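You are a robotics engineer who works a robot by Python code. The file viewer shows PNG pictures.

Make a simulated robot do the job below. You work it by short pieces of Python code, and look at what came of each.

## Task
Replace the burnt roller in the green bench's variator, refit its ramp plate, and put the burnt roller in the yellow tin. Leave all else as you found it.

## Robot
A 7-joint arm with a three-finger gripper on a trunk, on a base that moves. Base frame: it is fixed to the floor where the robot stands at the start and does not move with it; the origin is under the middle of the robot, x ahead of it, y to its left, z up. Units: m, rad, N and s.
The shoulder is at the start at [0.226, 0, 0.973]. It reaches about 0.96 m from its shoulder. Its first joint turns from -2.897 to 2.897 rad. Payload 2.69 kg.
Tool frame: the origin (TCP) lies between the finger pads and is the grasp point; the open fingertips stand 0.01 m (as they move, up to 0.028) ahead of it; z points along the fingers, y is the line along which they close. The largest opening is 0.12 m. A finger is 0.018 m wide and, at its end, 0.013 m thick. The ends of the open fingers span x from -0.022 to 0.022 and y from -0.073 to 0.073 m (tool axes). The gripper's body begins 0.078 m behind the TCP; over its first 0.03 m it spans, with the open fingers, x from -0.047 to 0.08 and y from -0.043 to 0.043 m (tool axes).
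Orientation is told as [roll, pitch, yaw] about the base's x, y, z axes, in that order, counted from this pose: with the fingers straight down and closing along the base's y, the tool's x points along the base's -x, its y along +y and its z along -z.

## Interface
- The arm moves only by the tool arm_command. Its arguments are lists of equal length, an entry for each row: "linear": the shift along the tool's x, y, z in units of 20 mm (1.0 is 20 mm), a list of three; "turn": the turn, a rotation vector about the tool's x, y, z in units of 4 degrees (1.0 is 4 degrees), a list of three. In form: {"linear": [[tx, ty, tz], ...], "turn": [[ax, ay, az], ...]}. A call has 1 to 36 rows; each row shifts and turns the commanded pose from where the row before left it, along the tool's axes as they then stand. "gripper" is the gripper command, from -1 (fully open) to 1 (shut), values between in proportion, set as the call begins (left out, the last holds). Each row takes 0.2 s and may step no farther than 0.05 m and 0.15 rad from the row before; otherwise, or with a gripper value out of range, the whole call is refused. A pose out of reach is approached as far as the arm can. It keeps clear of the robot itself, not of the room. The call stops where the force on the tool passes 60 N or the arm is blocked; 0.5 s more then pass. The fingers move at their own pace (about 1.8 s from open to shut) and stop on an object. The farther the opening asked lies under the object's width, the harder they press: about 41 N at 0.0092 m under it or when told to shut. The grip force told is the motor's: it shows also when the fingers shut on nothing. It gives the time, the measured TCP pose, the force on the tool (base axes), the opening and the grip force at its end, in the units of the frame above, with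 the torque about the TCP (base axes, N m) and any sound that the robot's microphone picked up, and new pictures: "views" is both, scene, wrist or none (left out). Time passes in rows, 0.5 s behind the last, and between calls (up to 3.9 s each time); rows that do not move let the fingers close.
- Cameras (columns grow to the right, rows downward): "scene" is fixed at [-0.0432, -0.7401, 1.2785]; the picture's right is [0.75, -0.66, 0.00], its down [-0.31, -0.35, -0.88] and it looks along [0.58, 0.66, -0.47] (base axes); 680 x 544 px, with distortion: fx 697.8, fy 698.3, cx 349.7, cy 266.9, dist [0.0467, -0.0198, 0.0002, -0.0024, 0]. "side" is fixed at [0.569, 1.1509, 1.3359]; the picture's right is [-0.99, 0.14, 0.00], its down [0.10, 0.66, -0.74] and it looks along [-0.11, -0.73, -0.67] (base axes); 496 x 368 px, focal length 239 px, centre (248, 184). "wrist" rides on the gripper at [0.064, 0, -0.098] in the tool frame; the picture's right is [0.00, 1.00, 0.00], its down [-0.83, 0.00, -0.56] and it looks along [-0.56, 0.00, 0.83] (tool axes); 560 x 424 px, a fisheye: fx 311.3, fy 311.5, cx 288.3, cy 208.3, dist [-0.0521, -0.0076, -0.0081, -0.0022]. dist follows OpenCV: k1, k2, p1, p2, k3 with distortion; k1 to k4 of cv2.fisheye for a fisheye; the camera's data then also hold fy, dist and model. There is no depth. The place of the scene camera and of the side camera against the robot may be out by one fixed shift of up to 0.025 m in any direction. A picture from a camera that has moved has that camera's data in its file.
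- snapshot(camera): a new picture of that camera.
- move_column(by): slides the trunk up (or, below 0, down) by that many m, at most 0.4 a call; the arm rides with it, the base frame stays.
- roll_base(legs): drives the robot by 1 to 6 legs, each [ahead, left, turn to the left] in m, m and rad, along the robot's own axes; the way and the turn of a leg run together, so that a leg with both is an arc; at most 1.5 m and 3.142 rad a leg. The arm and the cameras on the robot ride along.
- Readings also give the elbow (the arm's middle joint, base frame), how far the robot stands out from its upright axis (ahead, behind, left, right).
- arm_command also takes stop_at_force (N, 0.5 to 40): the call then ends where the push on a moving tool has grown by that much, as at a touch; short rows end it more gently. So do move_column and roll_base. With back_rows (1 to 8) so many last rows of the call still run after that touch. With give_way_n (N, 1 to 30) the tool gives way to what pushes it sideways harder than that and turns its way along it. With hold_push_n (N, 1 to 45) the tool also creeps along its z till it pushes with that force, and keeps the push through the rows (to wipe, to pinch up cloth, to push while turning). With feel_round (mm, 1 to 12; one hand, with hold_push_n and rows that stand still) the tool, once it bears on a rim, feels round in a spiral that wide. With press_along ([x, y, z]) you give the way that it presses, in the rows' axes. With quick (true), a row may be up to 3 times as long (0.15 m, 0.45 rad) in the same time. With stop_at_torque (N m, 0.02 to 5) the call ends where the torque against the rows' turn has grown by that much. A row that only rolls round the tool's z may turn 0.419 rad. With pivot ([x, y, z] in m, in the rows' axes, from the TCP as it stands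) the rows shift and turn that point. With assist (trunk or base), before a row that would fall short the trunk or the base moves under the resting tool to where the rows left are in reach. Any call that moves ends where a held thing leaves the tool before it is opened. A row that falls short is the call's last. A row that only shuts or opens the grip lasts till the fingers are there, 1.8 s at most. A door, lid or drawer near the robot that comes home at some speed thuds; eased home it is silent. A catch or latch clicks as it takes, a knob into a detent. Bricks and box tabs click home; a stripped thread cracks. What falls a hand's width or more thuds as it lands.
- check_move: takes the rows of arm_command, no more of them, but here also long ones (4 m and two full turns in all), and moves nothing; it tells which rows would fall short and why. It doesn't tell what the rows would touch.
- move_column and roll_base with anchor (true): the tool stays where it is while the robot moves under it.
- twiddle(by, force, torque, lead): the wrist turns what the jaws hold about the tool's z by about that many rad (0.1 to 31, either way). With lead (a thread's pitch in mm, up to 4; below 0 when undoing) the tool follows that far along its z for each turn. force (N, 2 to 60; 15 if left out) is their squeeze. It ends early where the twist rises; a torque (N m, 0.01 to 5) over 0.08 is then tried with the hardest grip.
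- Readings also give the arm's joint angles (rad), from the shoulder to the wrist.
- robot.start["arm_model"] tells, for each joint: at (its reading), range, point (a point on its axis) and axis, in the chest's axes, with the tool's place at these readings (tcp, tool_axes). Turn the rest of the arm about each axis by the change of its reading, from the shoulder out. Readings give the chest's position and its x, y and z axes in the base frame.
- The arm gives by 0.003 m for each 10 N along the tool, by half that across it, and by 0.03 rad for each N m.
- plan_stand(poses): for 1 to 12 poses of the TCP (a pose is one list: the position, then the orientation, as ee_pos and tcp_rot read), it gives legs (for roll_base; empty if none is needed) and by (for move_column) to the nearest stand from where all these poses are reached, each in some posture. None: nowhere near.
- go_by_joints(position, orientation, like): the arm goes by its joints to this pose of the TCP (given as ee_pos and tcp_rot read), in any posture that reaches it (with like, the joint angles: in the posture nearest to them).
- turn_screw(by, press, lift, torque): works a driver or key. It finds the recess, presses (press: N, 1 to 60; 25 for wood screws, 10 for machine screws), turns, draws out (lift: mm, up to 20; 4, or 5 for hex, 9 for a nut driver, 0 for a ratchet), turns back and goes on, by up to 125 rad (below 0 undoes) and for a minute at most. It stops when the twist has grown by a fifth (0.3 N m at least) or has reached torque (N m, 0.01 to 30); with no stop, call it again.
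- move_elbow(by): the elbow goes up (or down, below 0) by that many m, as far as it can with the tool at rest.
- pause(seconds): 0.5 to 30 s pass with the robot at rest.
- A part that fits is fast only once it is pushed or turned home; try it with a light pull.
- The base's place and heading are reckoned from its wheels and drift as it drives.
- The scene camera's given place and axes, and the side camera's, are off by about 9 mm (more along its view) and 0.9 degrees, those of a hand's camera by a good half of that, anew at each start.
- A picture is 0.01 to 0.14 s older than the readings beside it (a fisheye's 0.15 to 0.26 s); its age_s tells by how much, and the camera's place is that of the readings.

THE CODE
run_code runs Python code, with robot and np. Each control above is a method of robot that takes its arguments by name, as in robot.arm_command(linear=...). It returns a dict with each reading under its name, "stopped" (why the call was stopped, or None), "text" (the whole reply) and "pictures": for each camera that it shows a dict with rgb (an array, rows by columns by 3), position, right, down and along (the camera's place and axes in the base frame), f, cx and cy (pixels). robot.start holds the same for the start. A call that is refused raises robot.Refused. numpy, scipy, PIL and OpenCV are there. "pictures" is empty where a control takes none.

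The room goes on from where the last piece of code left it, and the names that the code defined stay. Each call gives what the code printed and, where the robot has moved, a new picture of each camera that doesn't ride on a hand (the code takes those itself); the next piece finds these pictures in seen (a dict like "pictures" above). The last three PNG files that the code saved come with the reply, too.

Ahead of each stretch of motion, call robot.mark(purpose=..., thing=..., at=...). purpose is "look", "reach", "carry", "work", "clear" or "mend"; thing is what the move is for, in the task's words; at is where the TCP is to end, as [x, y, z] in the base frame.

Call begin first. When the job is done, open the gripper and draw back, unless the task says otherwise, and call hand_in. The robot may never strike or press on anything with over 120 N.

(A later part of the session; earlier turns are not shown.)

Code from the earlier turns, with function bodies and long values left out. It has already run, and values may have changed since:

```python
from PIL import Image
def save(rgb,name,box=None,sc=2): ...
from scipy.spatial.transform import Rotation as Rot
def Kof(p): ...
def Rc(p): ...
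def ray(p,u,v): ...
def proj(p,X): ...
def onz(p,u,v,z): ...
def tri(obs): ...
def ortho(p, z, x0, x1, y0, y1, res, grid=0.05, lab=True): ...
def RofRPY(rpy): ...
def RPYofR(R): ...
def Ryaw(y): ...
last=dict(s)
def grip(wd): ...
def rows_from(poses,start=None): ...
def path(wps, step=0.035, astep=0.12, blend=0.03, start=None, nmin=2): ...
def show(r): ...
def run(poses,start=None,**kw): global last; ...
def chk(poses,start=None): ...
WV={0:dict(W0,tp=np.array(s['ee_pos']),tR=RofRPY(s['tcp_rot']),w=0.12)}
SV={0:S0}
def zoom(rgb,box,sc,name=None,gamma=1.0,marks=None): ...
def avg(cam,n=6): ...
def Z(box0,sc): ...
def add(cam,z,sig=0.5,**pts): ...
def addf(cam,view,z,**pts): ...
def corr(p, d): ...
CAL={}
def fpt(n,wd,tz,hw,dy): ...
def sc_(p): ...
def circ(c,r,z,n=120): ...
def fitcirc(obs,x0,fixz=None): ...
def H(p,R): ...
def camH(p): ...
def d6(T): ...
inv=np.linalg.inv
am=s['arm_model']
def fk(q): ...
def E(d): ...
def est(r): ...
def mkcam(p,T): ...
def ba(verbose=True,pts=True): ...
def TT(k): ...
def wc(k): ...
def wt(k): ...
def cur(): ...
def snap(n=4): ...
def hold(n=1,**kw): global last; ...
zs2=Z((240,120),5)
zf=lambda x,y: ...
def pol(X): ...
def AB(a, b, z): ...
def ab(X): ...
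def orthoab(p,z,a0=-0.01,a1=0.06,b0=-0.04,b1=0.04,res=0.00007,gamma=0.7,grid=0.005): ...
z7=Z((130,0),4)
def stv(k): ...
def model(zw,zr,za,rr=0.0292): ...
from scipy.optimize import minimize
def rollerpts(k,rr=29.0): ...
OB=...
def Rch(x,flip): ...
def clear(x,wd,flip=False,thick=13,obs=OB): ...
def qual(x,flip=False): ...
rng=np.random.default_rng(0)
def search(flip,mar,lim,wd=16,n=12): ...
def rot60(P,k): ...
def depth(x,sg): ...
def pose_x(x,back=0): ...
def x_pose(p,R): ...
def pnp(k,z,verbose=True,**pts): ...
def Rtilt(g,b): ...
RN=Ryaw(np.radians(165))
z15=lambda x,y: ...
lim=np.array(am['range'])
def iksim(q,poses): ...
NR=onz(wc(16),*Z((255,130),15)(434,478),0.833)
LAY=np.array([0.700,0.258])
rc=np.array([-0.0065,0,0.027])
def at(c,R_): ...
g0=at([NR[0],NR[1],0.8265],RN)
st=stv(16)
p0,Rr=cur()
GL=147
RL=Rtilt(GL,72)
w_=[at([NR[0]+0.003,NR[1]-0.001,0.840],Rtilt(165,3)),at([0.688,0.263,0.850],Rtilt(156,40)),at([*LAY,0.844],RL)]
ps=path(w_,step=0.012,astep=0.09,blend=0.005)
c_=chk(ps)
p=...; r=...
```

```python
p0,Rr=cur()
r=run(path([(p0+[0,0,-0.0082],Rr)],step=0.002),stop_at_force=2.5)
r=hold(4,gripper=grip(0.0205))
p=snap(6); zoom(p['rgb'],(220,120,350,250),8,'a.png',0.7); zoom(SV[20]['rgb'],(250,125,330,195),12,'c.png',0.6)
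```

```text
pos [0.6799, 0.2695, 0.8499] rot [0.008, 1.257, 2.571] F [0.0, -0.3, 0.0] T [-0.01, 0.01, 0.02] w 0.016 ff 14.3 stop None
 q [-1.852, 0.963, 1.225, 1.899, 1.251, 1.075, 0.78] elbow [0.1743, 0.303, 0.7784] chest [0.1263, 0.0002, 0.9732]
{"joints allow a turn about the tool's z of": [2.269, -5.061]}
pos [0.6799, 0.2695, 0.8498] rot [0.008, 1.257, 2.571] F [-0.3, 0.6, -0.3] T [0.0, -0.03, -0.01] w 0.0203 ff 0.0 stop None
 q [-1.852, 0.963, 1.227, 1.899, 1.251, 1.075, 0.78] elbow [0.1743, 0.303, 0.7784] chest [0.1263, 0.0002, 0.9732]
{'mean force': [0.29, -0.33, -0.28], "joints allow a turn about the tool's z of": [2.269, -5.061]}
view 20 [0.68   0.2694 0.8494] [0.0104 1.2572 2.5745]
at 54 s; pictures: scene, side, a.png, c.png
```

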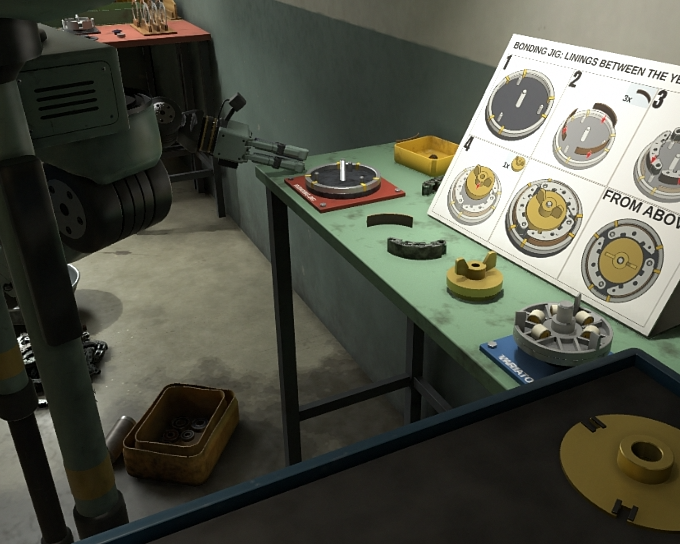

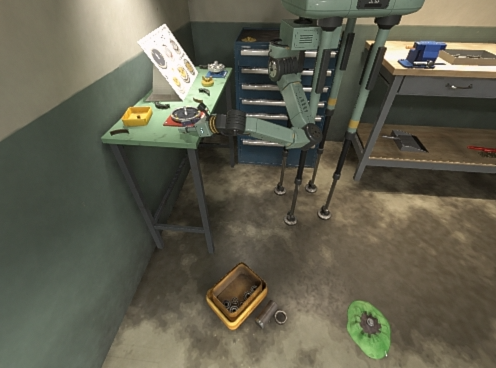

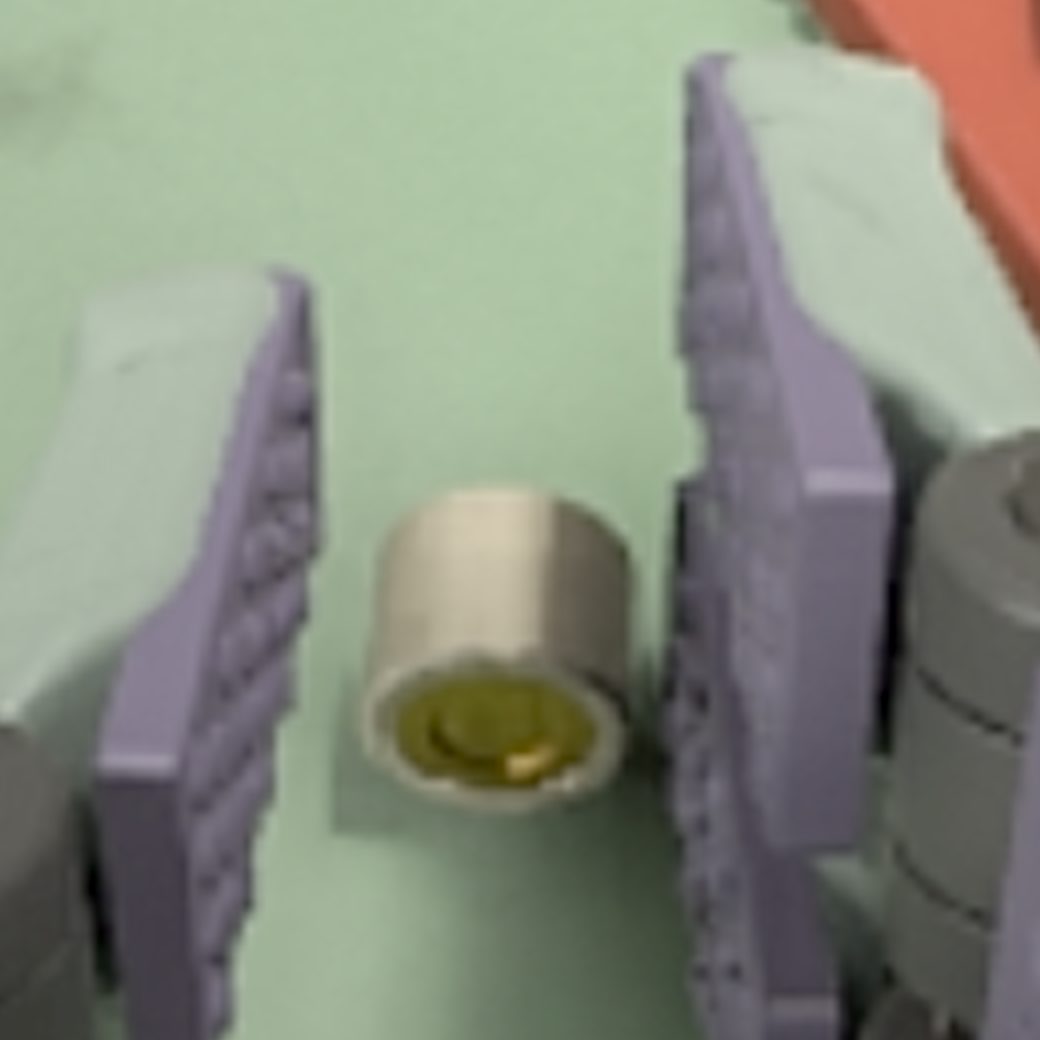

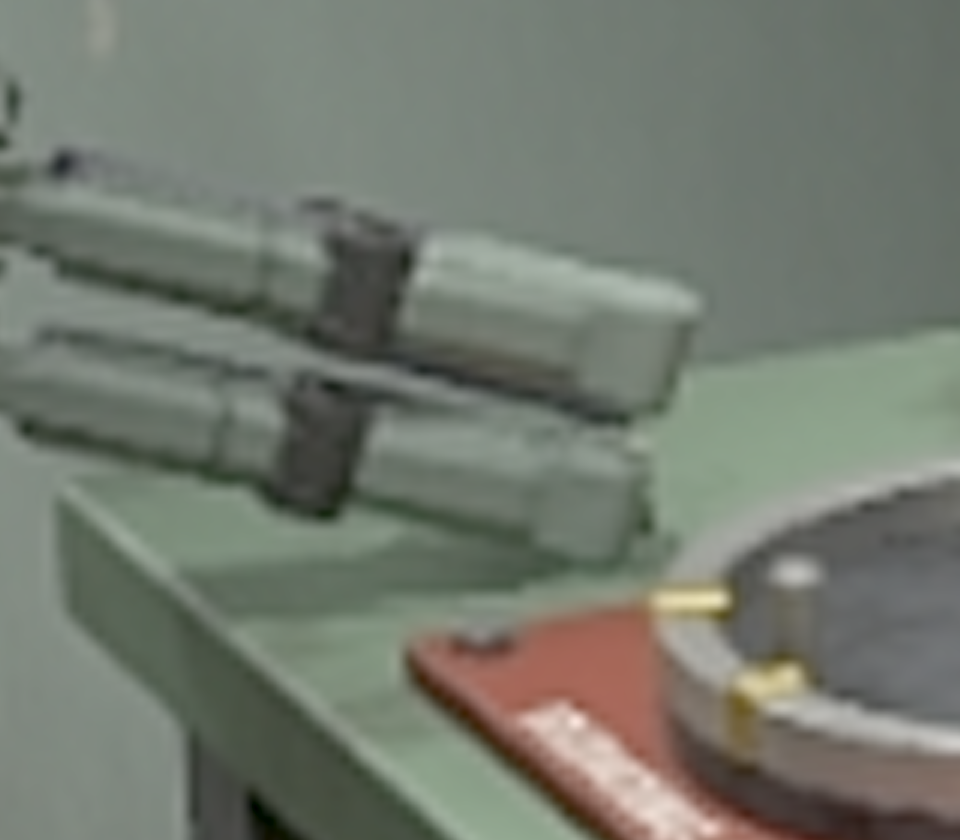

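```python
z20=Z((220,120),8); c20=wc(20)
f0=onz(c20,*z20(495,728),0.828); t0_=onz(c20,*z20(497,650),0.836); t1_=onz(c20,*z20(505,484),0.836); print(f0,t0_,t1_)
ax=np.array([np.cos(np.radians(-33)),np.sin(np.radians(-33)),0]); RC=f0+0.0065*ax; print(RC)
RP=Ryaw(np.radians(237))
p0,Rr=cur()
hov=RC-RP@np.array([0.0065,0,0.031])+[0,0,0.022]
w_=[(p0+[0,0,0.022],Rr),(p0+[0.005,-0.003,0.042],Rtilt(165,45)),(hov+[0,0,0.012],Rtilt(222,6)),(hov,RP)]
ps=[(p0+[0,0,dz],Rr) for dz in(0.002,0.006,0.012)]
ps+=path(w_,step=0.013,astep=0.11,blend=0.005,start=ps[-1]); c_=chk(ps)
print('lowest',np.round([min((q[0]+q[1]@[x_,y_,0.028])[2] for x_ in(-0.022,0.022) for y_ in(-0.024,0.024)) for q in ps],3))
if 'every row' in c_['text']:
    robot.mark(purpose='reach',thing='new roller',at=(hov-[0,0,0.022]).tolist())
    r=run(ps)
    p=snap(8); zoom(p['rgb'],(220,90,350,220),8,'a.png',0.7); zoom(SV[21]['rgb'],(250,115,340,195),11,'c.png',0.6); save(p['rgb'],'b.png')
```

```text
[0.6912 0.2622 0.828 ] [0.6906 0.2624 0.836 ] [0.7009 0.2553 0.836 ]
[0.6967 0.2587 0.828 ]
24 every row is in reach
lowest [0.822 0.826 0.832 0.837 0.843 0.845 0.847 0.85  0.853 0.856 0.855 0.855
 0.855 0.855 0.855 0.856 0.857 0.858 0.86  0.862 0.862 0.858 0.855 0.853]
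pos [0.6936, 0.2535, 0.8819] rot [0.001, -0.001, -2.145] F [-0.4, 0.4, 0.1] T [-0.02, 0.0, 0.03] w 0.0201 ff 0.0 stop None
 q [-1.333, 1.845, 1.466, 1.607, 1.292, 1.663, -1.297] elbow [0.3394, 0.328, 1.0755] chest [0.1263, 0.0002, 0.9732]
{"joints allow a turn about the tool's z of": [4.189, -1.745]}
view 21 [0.6931 0.2538 0.8813] [-0.0006 -0.0004 -2.1455]
at 59 s; pictures: scene, side, a.png, c.png, b.png
```

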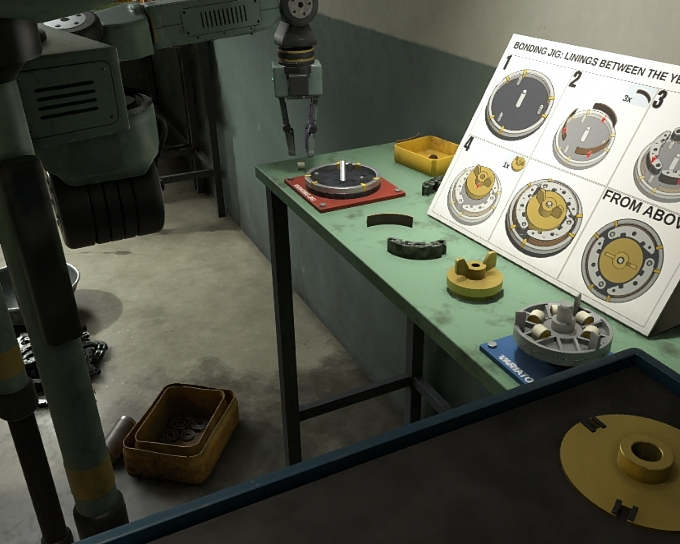

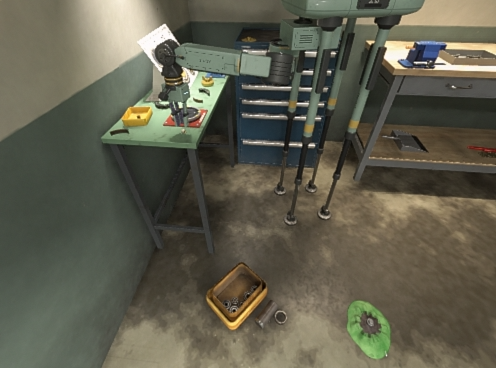

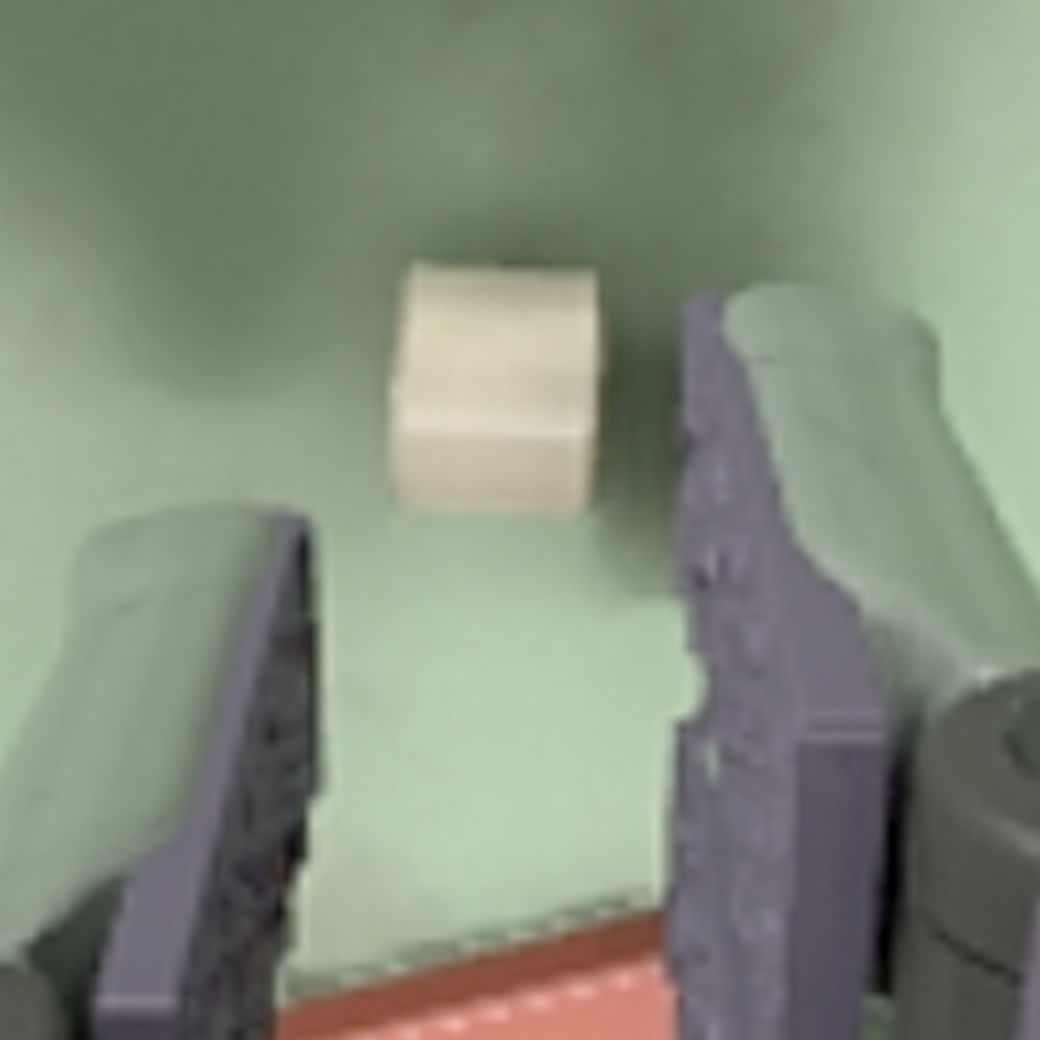

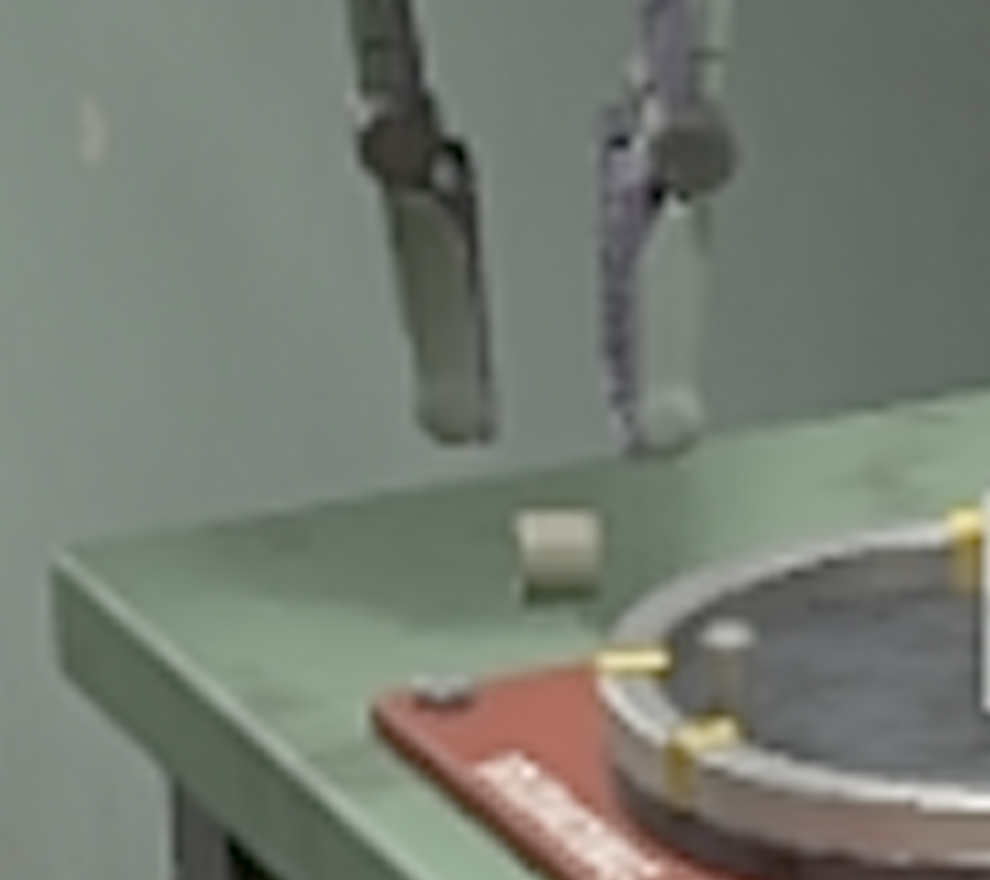

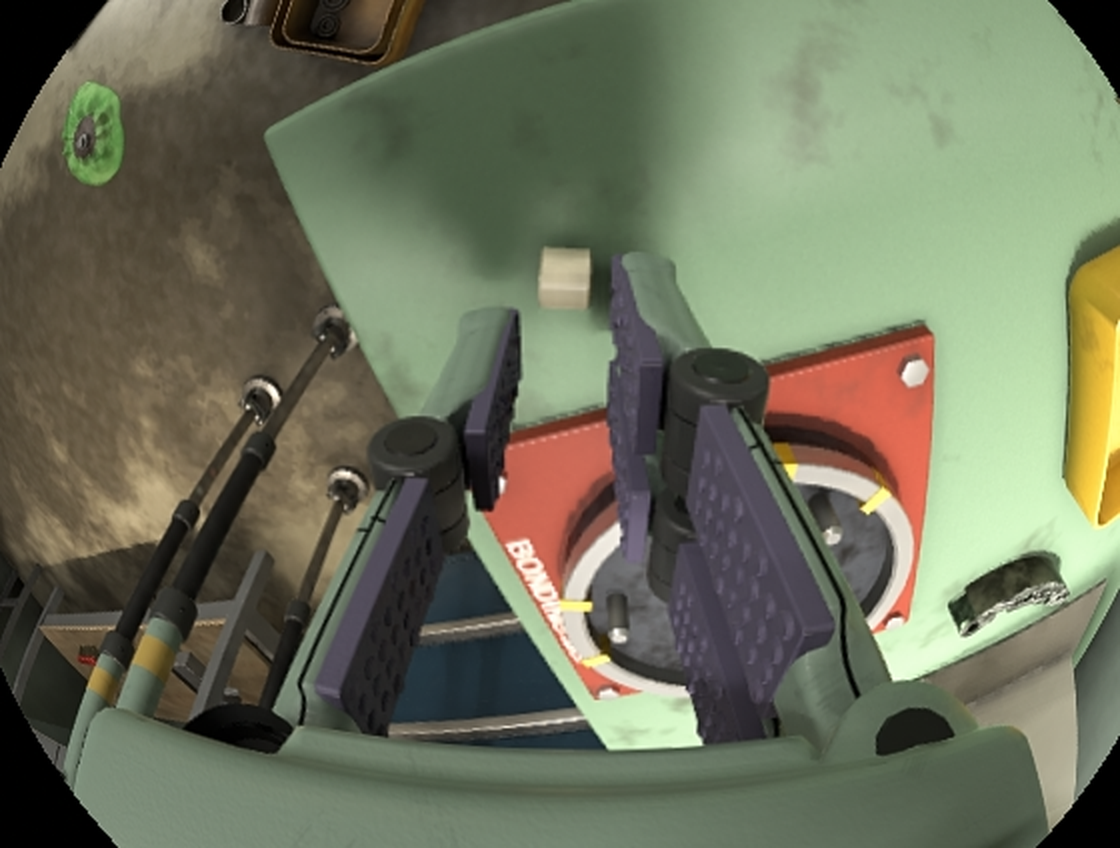

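```python
z21=Z((220,90),8); c21=wc(21)
K=np.array([onz(c21,*z21(*a),0.8277) for a in[(410,262),(598,269),(585,516),(398,511)]]); RC=K.mean(0); d=K[1]-K[0]+K[2]-K[3]
print(RC,np.degrees(np.arctan2(d[1],d[0])),np.linalg.norm(K[1]-K[0]),np.linalg.norm(K[3]-K[0]),inv(TT(21))@np.r_[RC,1])
print(tri([(c21,*z21(497,389)),(c20,*proj(c20,[f0+0.0065*ax])[0])]))
for xr in(6.5,8):
 for roll,yaw in((0,0),(4,-1.5),(6,-2)):
    best=None; rl=np.array([xr,0,3.0])
    for i in range(3):
        full=lambda y:np.r_[y,roll,yaw]
        rcen=lambda y:y[:3]+Rch(full(y),False)@rl
        def con(y):
            x=full(y);R=Rch(x,False); o=[]
            for nme,P in OB.items():
                if nme=='burnt': continue
                Q=(P-x[:3])@R
                for cx,sg in((13,1),(-13,1),(0,-1)):
                    d=np.abs(Q-[cx,sg*(15/2+6.5),-25])-[9,7.5,25]; o.append((np.linalg.norm(np.maximum(d,0),axis=1)+np.minimum(d.max(1),0)).min()-0.8)
            c=rcen(y); return np.array(o+[c[0]-29.6,0.05-abs(c[1]+0.07*roll)])
        o=minimize(lambda y:rcen(y)[2],[rng.uniform(35,37),0,8,rng.uniform(2,8)],method='SLSQP',bounds=[(30,45),(-3,3),(0,12),(-5,20)],constraints=[dict(type='ineq',fun=con)],options=dict(maxiter=40,eps=0.02))
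        if con(o.x).min()>-0.1 and (best is None or o.fun<best.fun): best=o
    if best is not None: print(xr,np.round(full(best.x),1),np.round(rcen(best.x),1),clear(full(best.x),17))
```

```text
[0.696  0.259  0.8277] -34.791620340979335 0.01212051716694137 0.017898765985035373 [ 0.006  -0.0004  0.0536  1.    ]
(array([0.6962, 0.2592, 0.8286]), [0.0003, 0.0003])
6.5 [37.  -0.1  8.8 -0.   0.   0. ] [30.5 -0.1  5.8] {'rim': 7.954, 'nb': 0.768, 'burnt': 2.091, 'guide': 0.724, 'hub': 5.202, 'wall': 9.754}
6.5 [36.2 -0.7  6.3  3.2  4.  -1.5] [29.6 -0.3  3.7] {'rim': 3.525, 'nb': 0.8, 'burnt': 1.366, 'guide': 0.8, 'hub': 4.721, 'wall': 6.199}
6.5 [36.3 -1.   5.3  4.   6.  -2. ] [29.6 -0.5  2.7] {'rim': 1.593, 'nb': 0.8, 'burnt': 0.999, 'guide': 0.8, 'hub': 4.739, 'wall': 4.731}
at 59 s; pictures: none, as the robot has not moved
```

```python
RP=Ryaw(np.radians(235.4)); RC[2]=0.8278
g=RC-RP@np.array([0.0063,0,0.0308])
st=stv(21)
r=run(path([(g,RP)],step=0.008,start=st),start=st)
r=hold(3,gripper=grip(0.0082))
p=snap(6); zoom(p['rgb'],(230,110,340,220),9,'a.png',0.7); zoom(SV[22]['rgb'],(260,125,340,195),11,'c.png',0.6)
```

```text
pos [0.6918, 0.2541, 0.8586] rot [-0.001, -0.002, -2.173] F [0.7, 0.2, -0.1] T [0.0, -0.01, -0.03] w 0.0204 ff 0.0 stop None
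 q [-1.337, 1.817, 1.492, 1.628, 1.319, 1.634, -1.279] elbow [0.3412, 0.3286, 1.0623] chest [0.1263, 0.0002, 0.9732]
{"joints allow a turn about the tool's z of": [4.189, -1.745]}
pos [0.6917, 0.2541, 0.8586] rot [-0.002, 0.0, -2.177] F [0.4, 0.8, 1.1] T [0.01, -0.01, 0.04] w 0.0133 ff 19.7 stop None
 q [-1.337, 1.817, 1.492, 1.63, 1.319, 1.634, -1.274] elbow [0.3412, 0.3286, 1.0623] chest [0.1263, 0.0002, 0.9732]
{'mean force': [-0.1, -0.11, 0.08], "joints allow a turn about the tool's z of": [4.189, -1.745]}
view 22 [0.6924 0.2538 0.8589] [-0.0013 -0.0008 -2.1778]
at 62 s; pictures: scene, side, a.png, c.png
```

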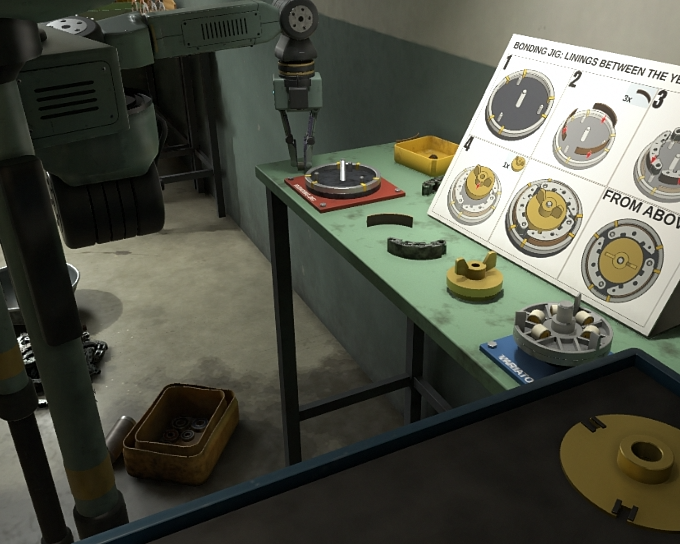

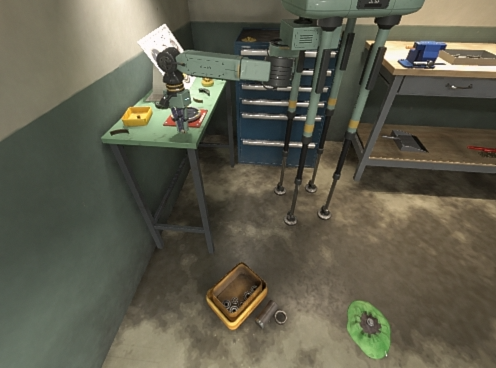

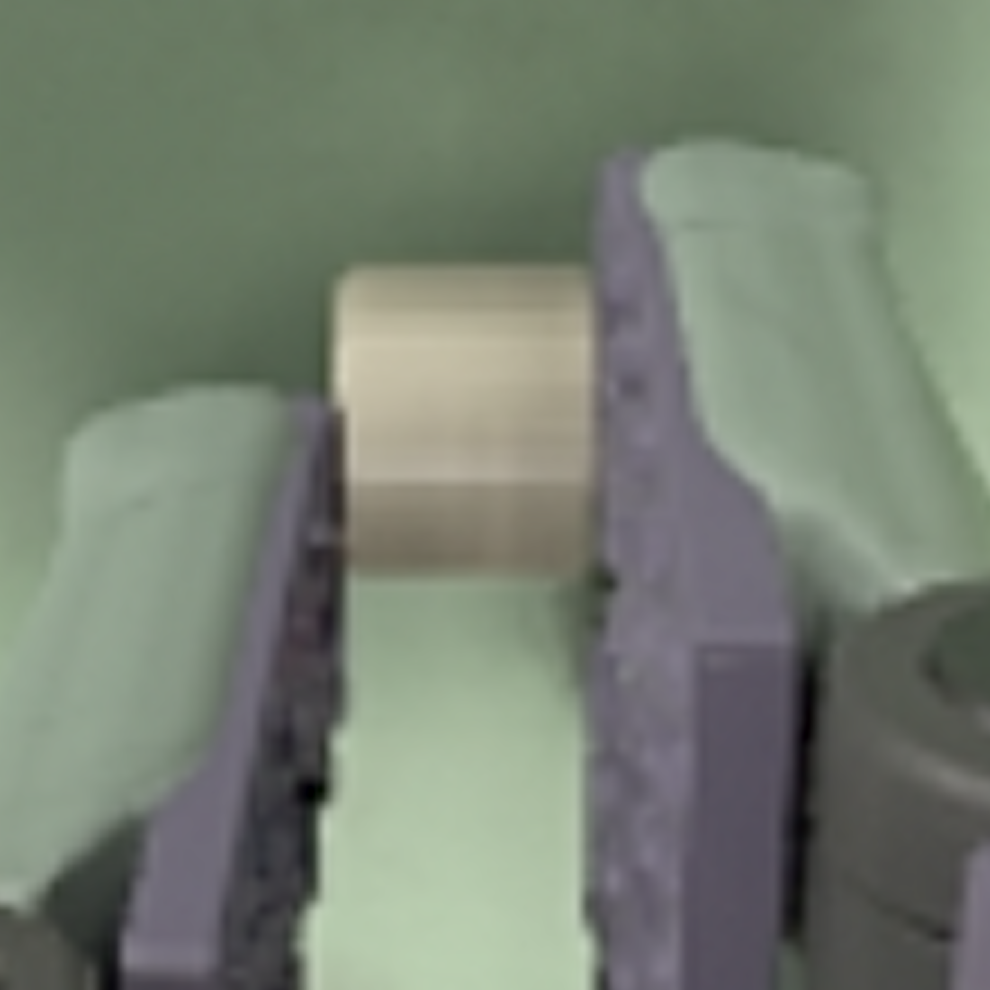

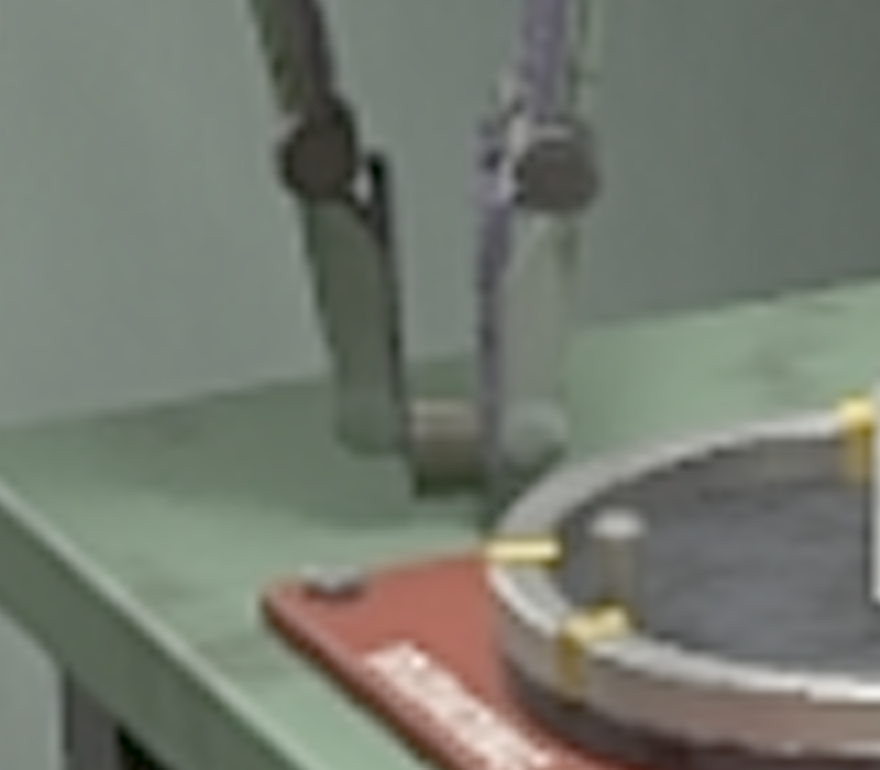

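```python
gt=np.mean([CAL['X'][n][2] for n in('g1i','g1o','g2i','g2o')]); print(gt,TT(8)[2,3]-gt)
C=CAL['X']['shaft'][:2].copy(); ZA=gt-0.0172; TZ=TT(8)[2,3]-gt+0.0002; print(ZA,TZ,x_pose(*stv(10)))
XI=np.array([36.3,-1.0,5.3,4,6,-2])
pre=pose_x(XI,19)
p0,Rr=cur()
w_=[([0.691,0.248,0.928],Rr),([0.62,-0.10,0.935],Ryaw(np.radians(229))),([0.53,-0.35,0.948],pre[1]),([pre[0][0],pre[0][1],0.948],pre[1]),pre]
ps=path(w_,step=0.028,blend=0.015); c_=chk(ps)
if 'every row' in c_['text']:
    robot.mark(purpose='carry',thing='new roller',at=pose_x(XI)[0].tolist())
    r=run(ps)
    p=snap(8); zoom(p['rgb'],(130,0,440,260),4,'a.png',0.8); zoom(SV[23]['rgb'],(500,250,630,380),8,'b.png',0.6)
    print(x_pose(*cur()),x_pose(*pre))
```

```text
0.8830249316676346 0.02698718382384757
0.8658249316676346 0.02718718382384757 [34.1705  0.5804  3.4587  6.0779 11.2869 -3.9601]
31 every row is in reach
pos [0.4907, -0.4474, 0.9181] rot [0.112, 0.072, -2.381] F [0.8, 0.4, -0.2] T [-0.01, 0.01, -0.01] w 0.0133 ff 19.8 stop None
 q [0.169, 1.972, 1.457, 1.693, 1.288, 1.639, -2.648] elbow [0.5436, -0.0908, 1.1151] chest [0.1264, 0.0003, 0.9722]
{"joints allow a turn about the tool's z of": [5.585, -0.349]}
view 23 [ 0.4907 -0.4472  0.9182] [ 0.1099  0.0715 -2.3792]
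[36.837  -2.8057 25.4174  4.1242  6.2788 -1.97  ] [37.5554 -3.0263 24.1499  4.      6.     -2.    ]
at 68 s; pictures: scene, side, a.png, b.png
```

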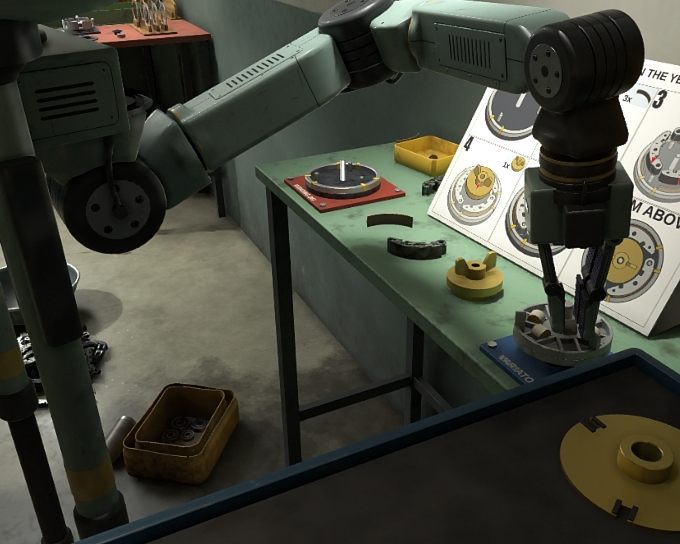

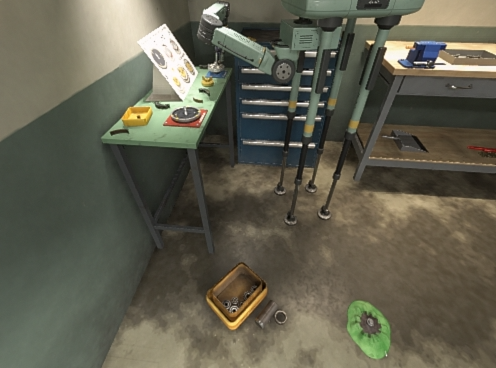

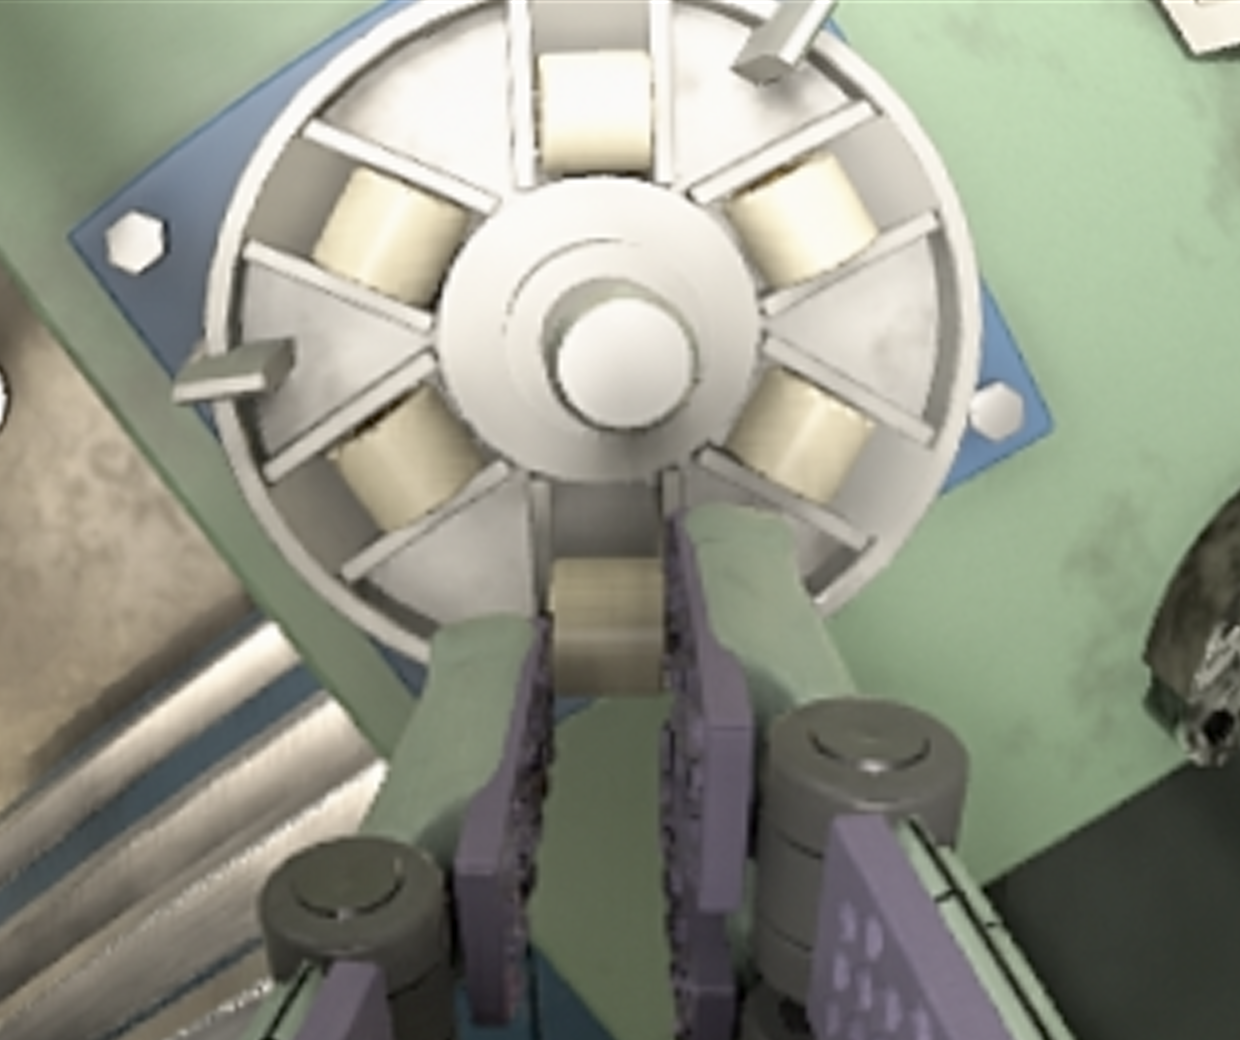

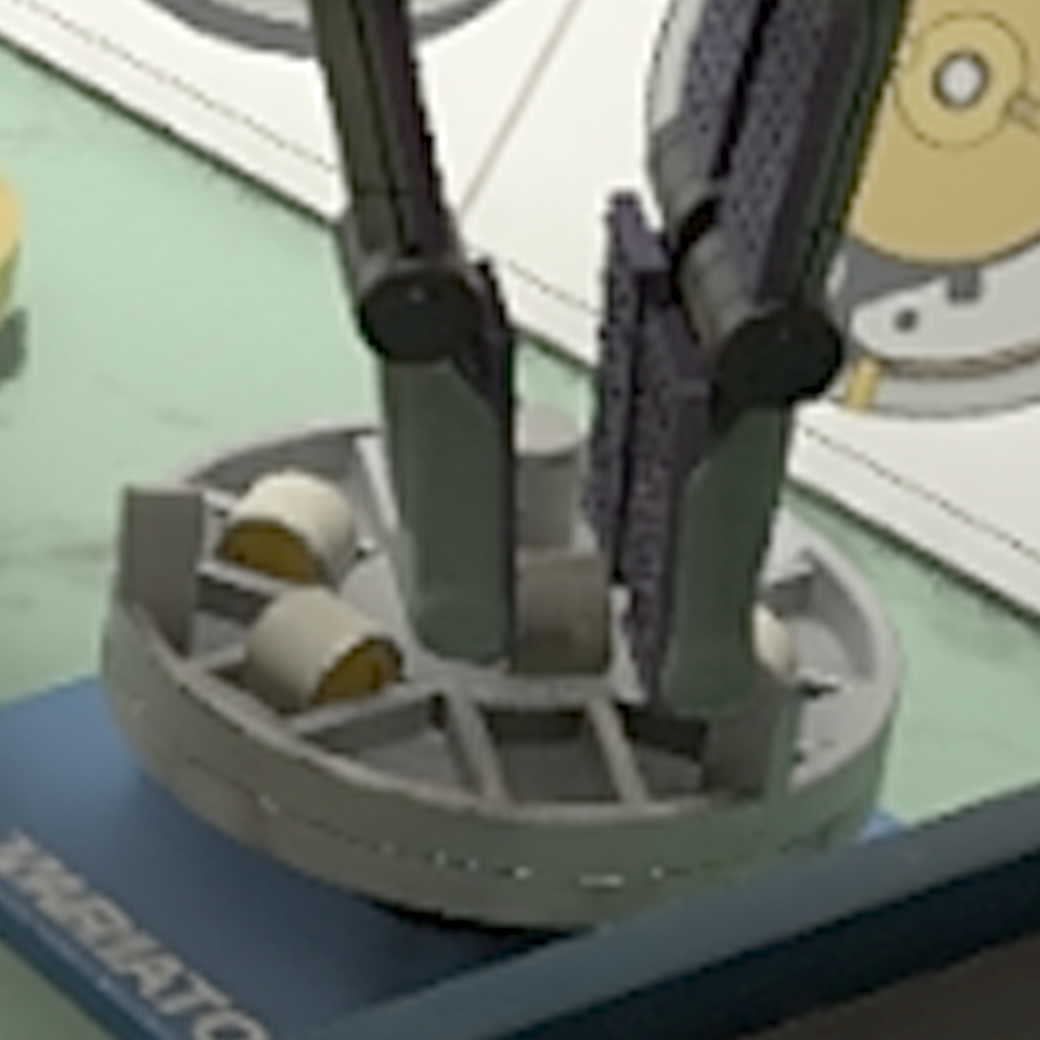

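```python
pnp(23,z7,bFL=(136,242),cFL=(68,237),bBR=(997,411),shaft=(625,362),g2o=(174,396),g2i=(262,382),wC=(347,574),wD=(268,476),wE=(868,546),wF=(933,440),wG=(937,220),shR=(1193,55))
st=stv(23); print(x_pose(*st))
o_,d_=ray(wt(23),*z7(607,627)); print('roller in tool',o_+d_*(0.031-o_[2])/d_[2])
XI2=XI+[0.2,-0.15,0,0,0,0]
ps=path([pose_x(XI2,15),pose_x(XI2,0)],step=0.002,astep=0.06,blend=0.001,start=st)
r=run(ps,start=st,stop_at_force=3)
p=snap(8); zoom(p['rgb'],(130,0,440,260),4,'a.png',0.8); zoom(SV[24]['rgb'],(520,280,620,380),10,'b.png',0.6)
print(x_pose(*cur()))
```

```text
pnp [-0.0012  0.0001  0.0002  0.0007  0.001  -0.0003] rms px 0.3901722652277002
[38.0034 -2.7245 25.1542  4.18    6.2418 -1.9494]
roller in tool [ 0.006  -0.0003  0.031 ]
pos [0.4924, -0.4467, 0.9002] rot [0.1, 0.07, -2.379] F [0.6, 0.0, 0.3] T [0.0, -0.02, -0.01] w 0.0133 ff 19.7 stop stopped in row 12: the force on the tool changed by as much as was asked; the commanded pose now lies on the row's line, as far along as the tool got
 q [0.171, 1.95, 1.485, 1.702, 1.306, 1.616, -2.649] elbow [0.5495, -0.0894, 1.1092] chest [0.1264, 0.0002, 0.9722]
{"joints allow a turn about the tool's z of": [5.585, -0.349], 'stopped in row 12': "the force on the tool changed by as much as was asked; the commanded pose now lies on the row's line, as far along as the tool got"}
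view 24 [ 0.4929 -0.4479  0.8999] [ 0.1009  0.0703 -2.3795]
[35.7576 -1.063   7.1     4.0478  5.7648 -1.9429]
at 71 s; pictures: scene, side, a.png, b.png
```

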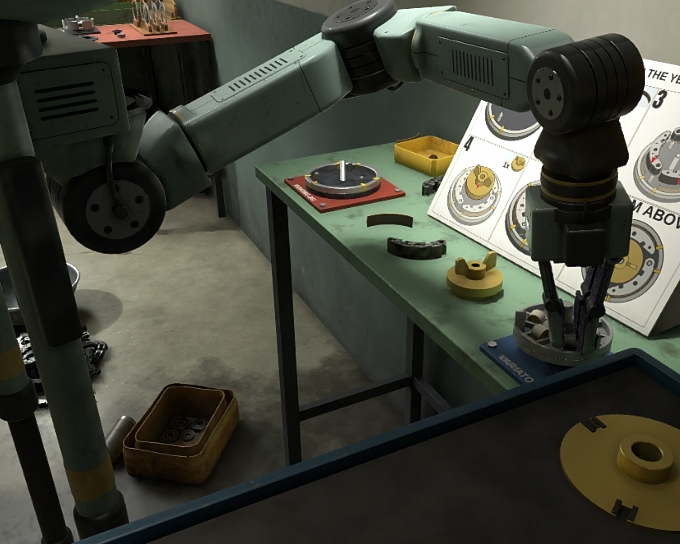

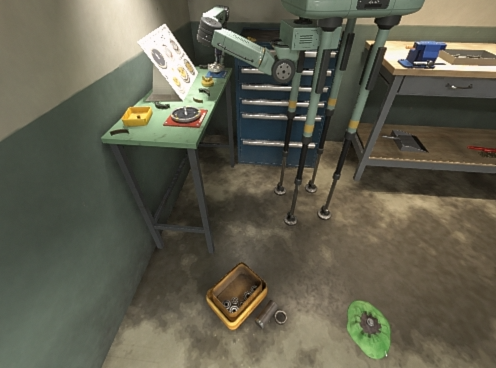

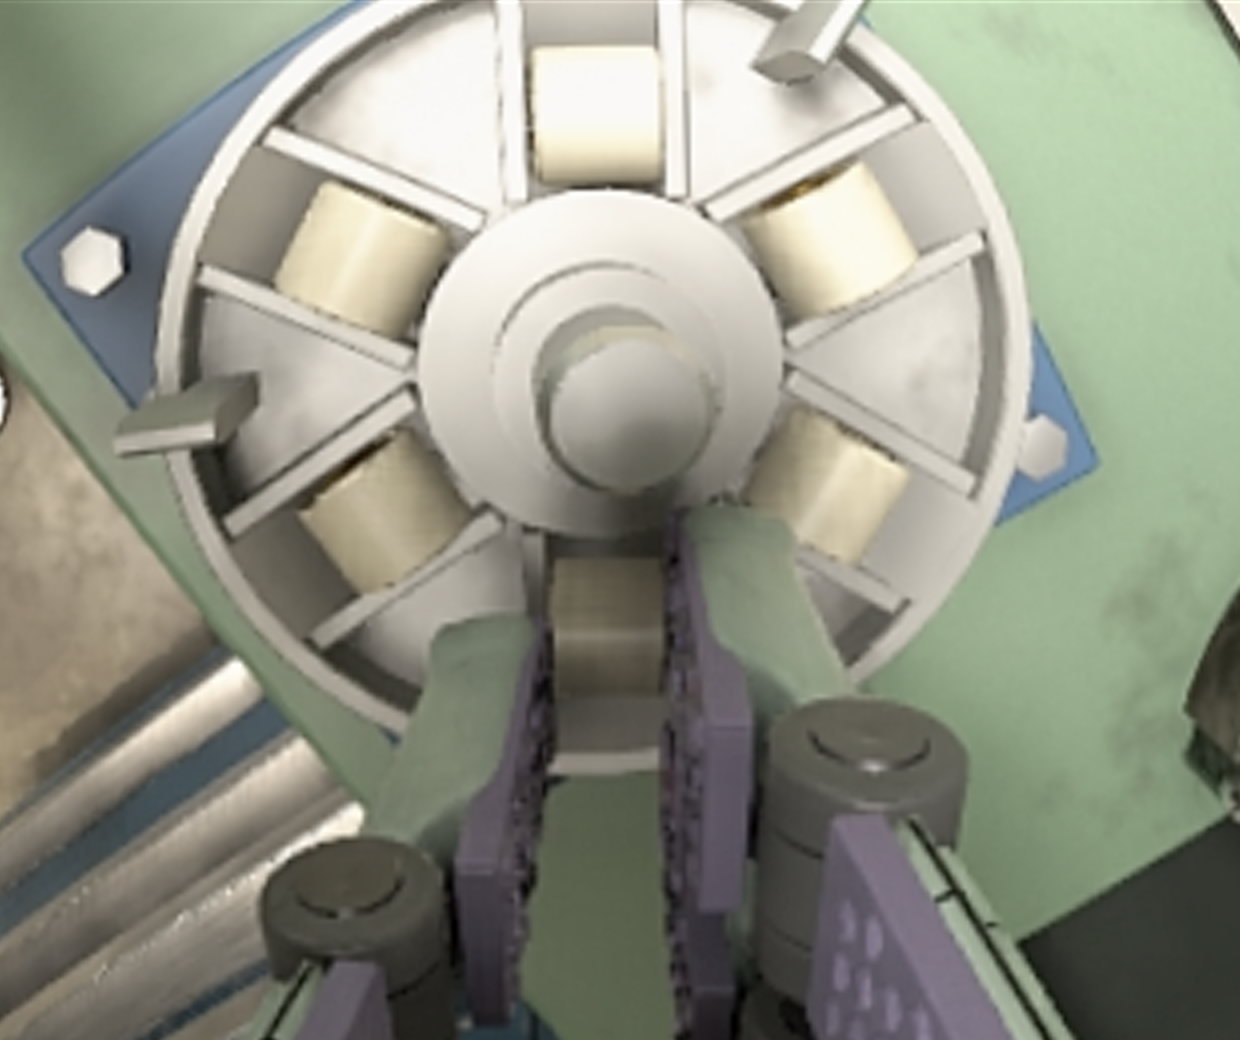

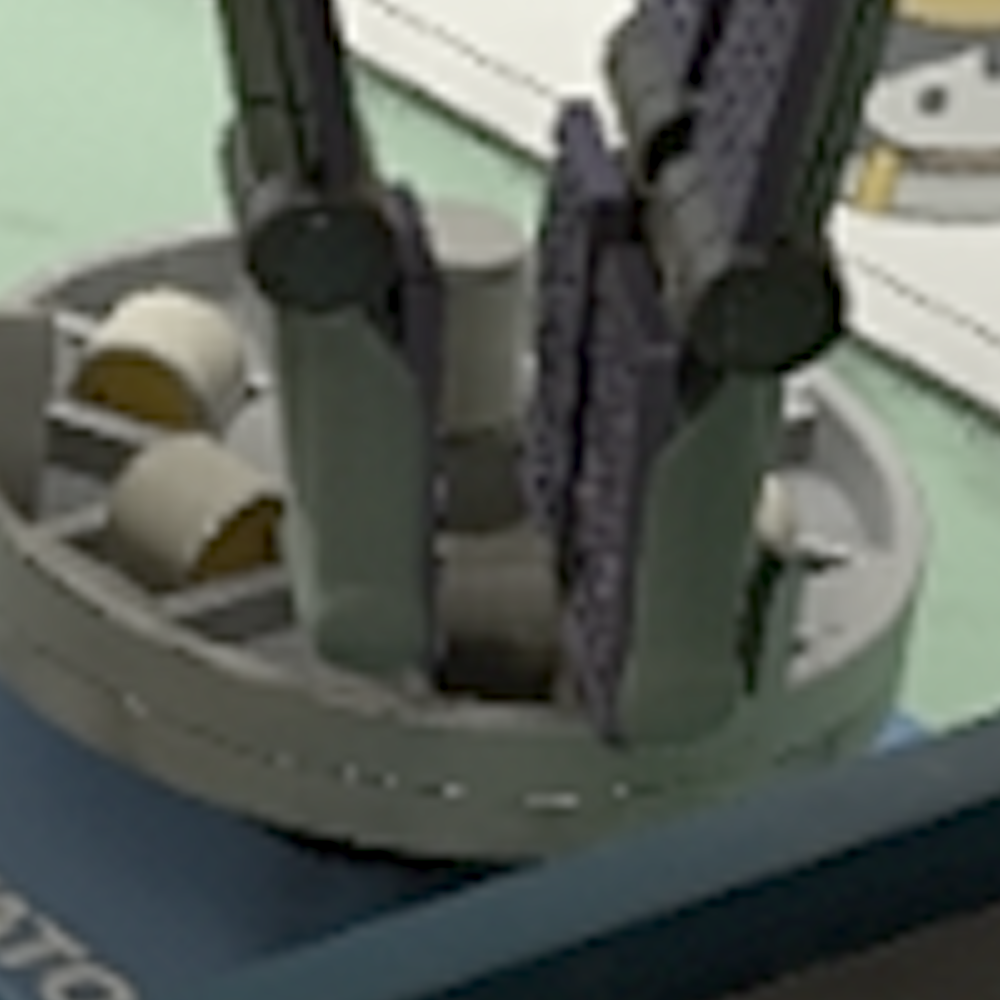

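```python
pnp(24,z7,bFL=(92,261),cFL=(21,256),shaft=(630,411),g2o=(116,446),g2i=(217,432),wC=(312,641),wD=(227,528),wE=(903,609),wF=(974,488),wG=(981,238))
st=stv(24); x=x_pose(*st); print(x,clear(x,13.3),clear(x,16.5))
T=TT(24)
for y_ in(-0.0065,0,0.0065):
    for dz in(0,0.008): q=ab((T@[0.006,y_-0.0002,0.031+dz,1])[:3]); q[2]-=ZA; print(y_,dz,q*1000)
zoom(WV[24]['rgb'],(245,115,320,200),12,'a.png',0.5)
```

```text
pnp [-0.0009 -0.0001  0.0017 -0.0002  0.0018 -0.0017] rms px 0.42273201321752174
[36.5163 -0.9955  5.3146  4.1384  5.785  -1.8471] {'rim': 1.955, 'nb': 1.207, 'burnt': -0.873, 'guide': 1.608, 'hub': 4.081, 'wall': 4.799} {'rim': 1.729, 'nb': 0.863, 'burnt': 0.727, 'guide': 0.762, 'hub': 4.779, 'wall': 4.799}
-0.0065 0 [30.0561 -7.1167  1.2865]
-0.0065 0.008 [29.505  -6.2942 -6.652 ]
0 0 [30.2645 -0.6531  1.9417]
0 0.008 [29.7134  0.1693 -5.9968]
0.0065 0 [30.473   5.8104  2.5969]
0.0065 0.008 [29.9219  6.6329 -5.3416]
at 71 s; pictures: a.png
```

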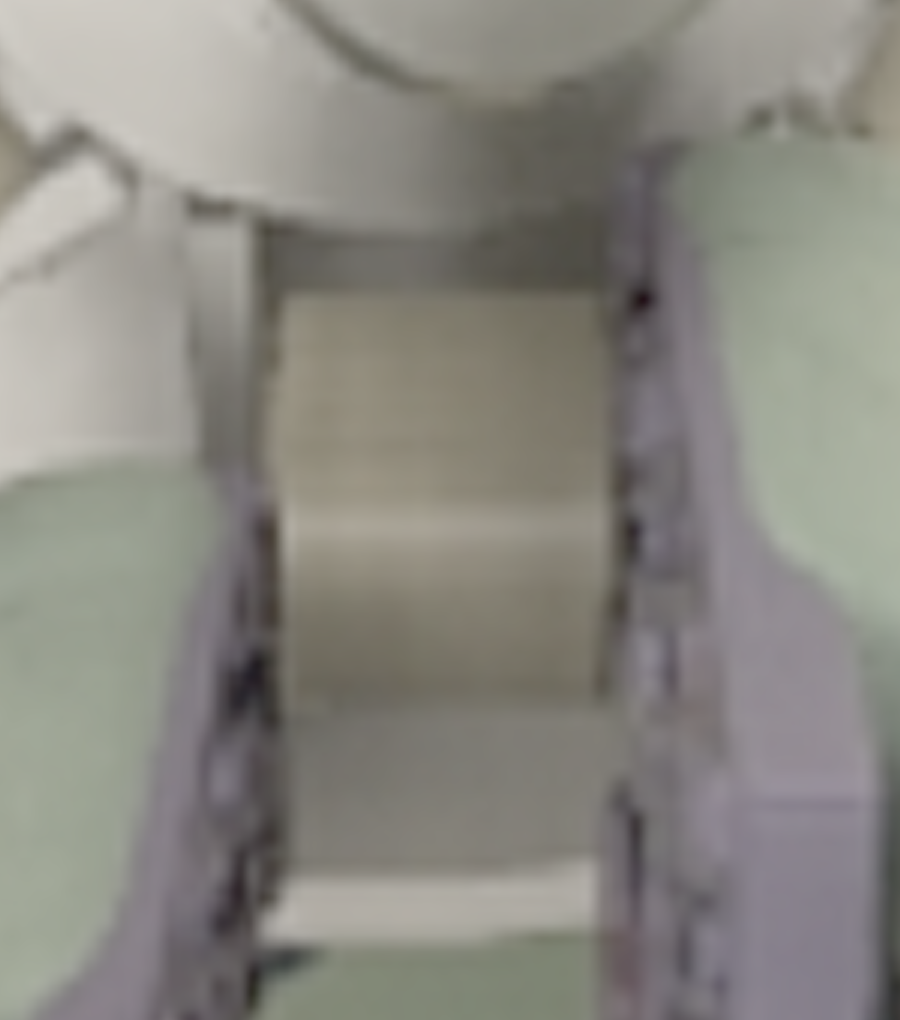

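```python
robot.mark(purpose='clear',thing='new roller',at=pose_x(x,40)[0].tolist())
ps=[st]*3+path([pose_x(x+[-0.4,0,0,0,0,0],14),pose_x(x+[-0.4,0,0,0,0,0],40)],step=0.007,blend=0.002,start=st)
r=run(ps,start=st,gripper=grip(0.0165))
p=snap(8); zoom(p['rgb'],(130,0,440,260),4,'a.png',0.9); zoom(SV[25]['rgb'],(505,270,625,380),9,'b.png',0.6)
```

```text
pos [0.4892, -0.4465, 0.9393] rot [0.1, 0.07, -2.379] F [-0.2, -1.3, -0.3] T [0.03, -0.03, 0.01] w 0.0163 ff 0.0 stop None
 q [0.175, 2.0, 1.435, 1.662, 1.251, 1.669, -2.63] elbow [0.5406, -0.0887, 1.128] chest [0.1264, 0.0002, 0.9722]
{"joints allow a turn about the tool's z of": [5.585, -0.349]}
view 25 [ 0.4884 -0.4465  0.9391] [ 0.0997  0.0702 -2.3815]
at 74 s; pictures: scene, side, a.png, b.png
```

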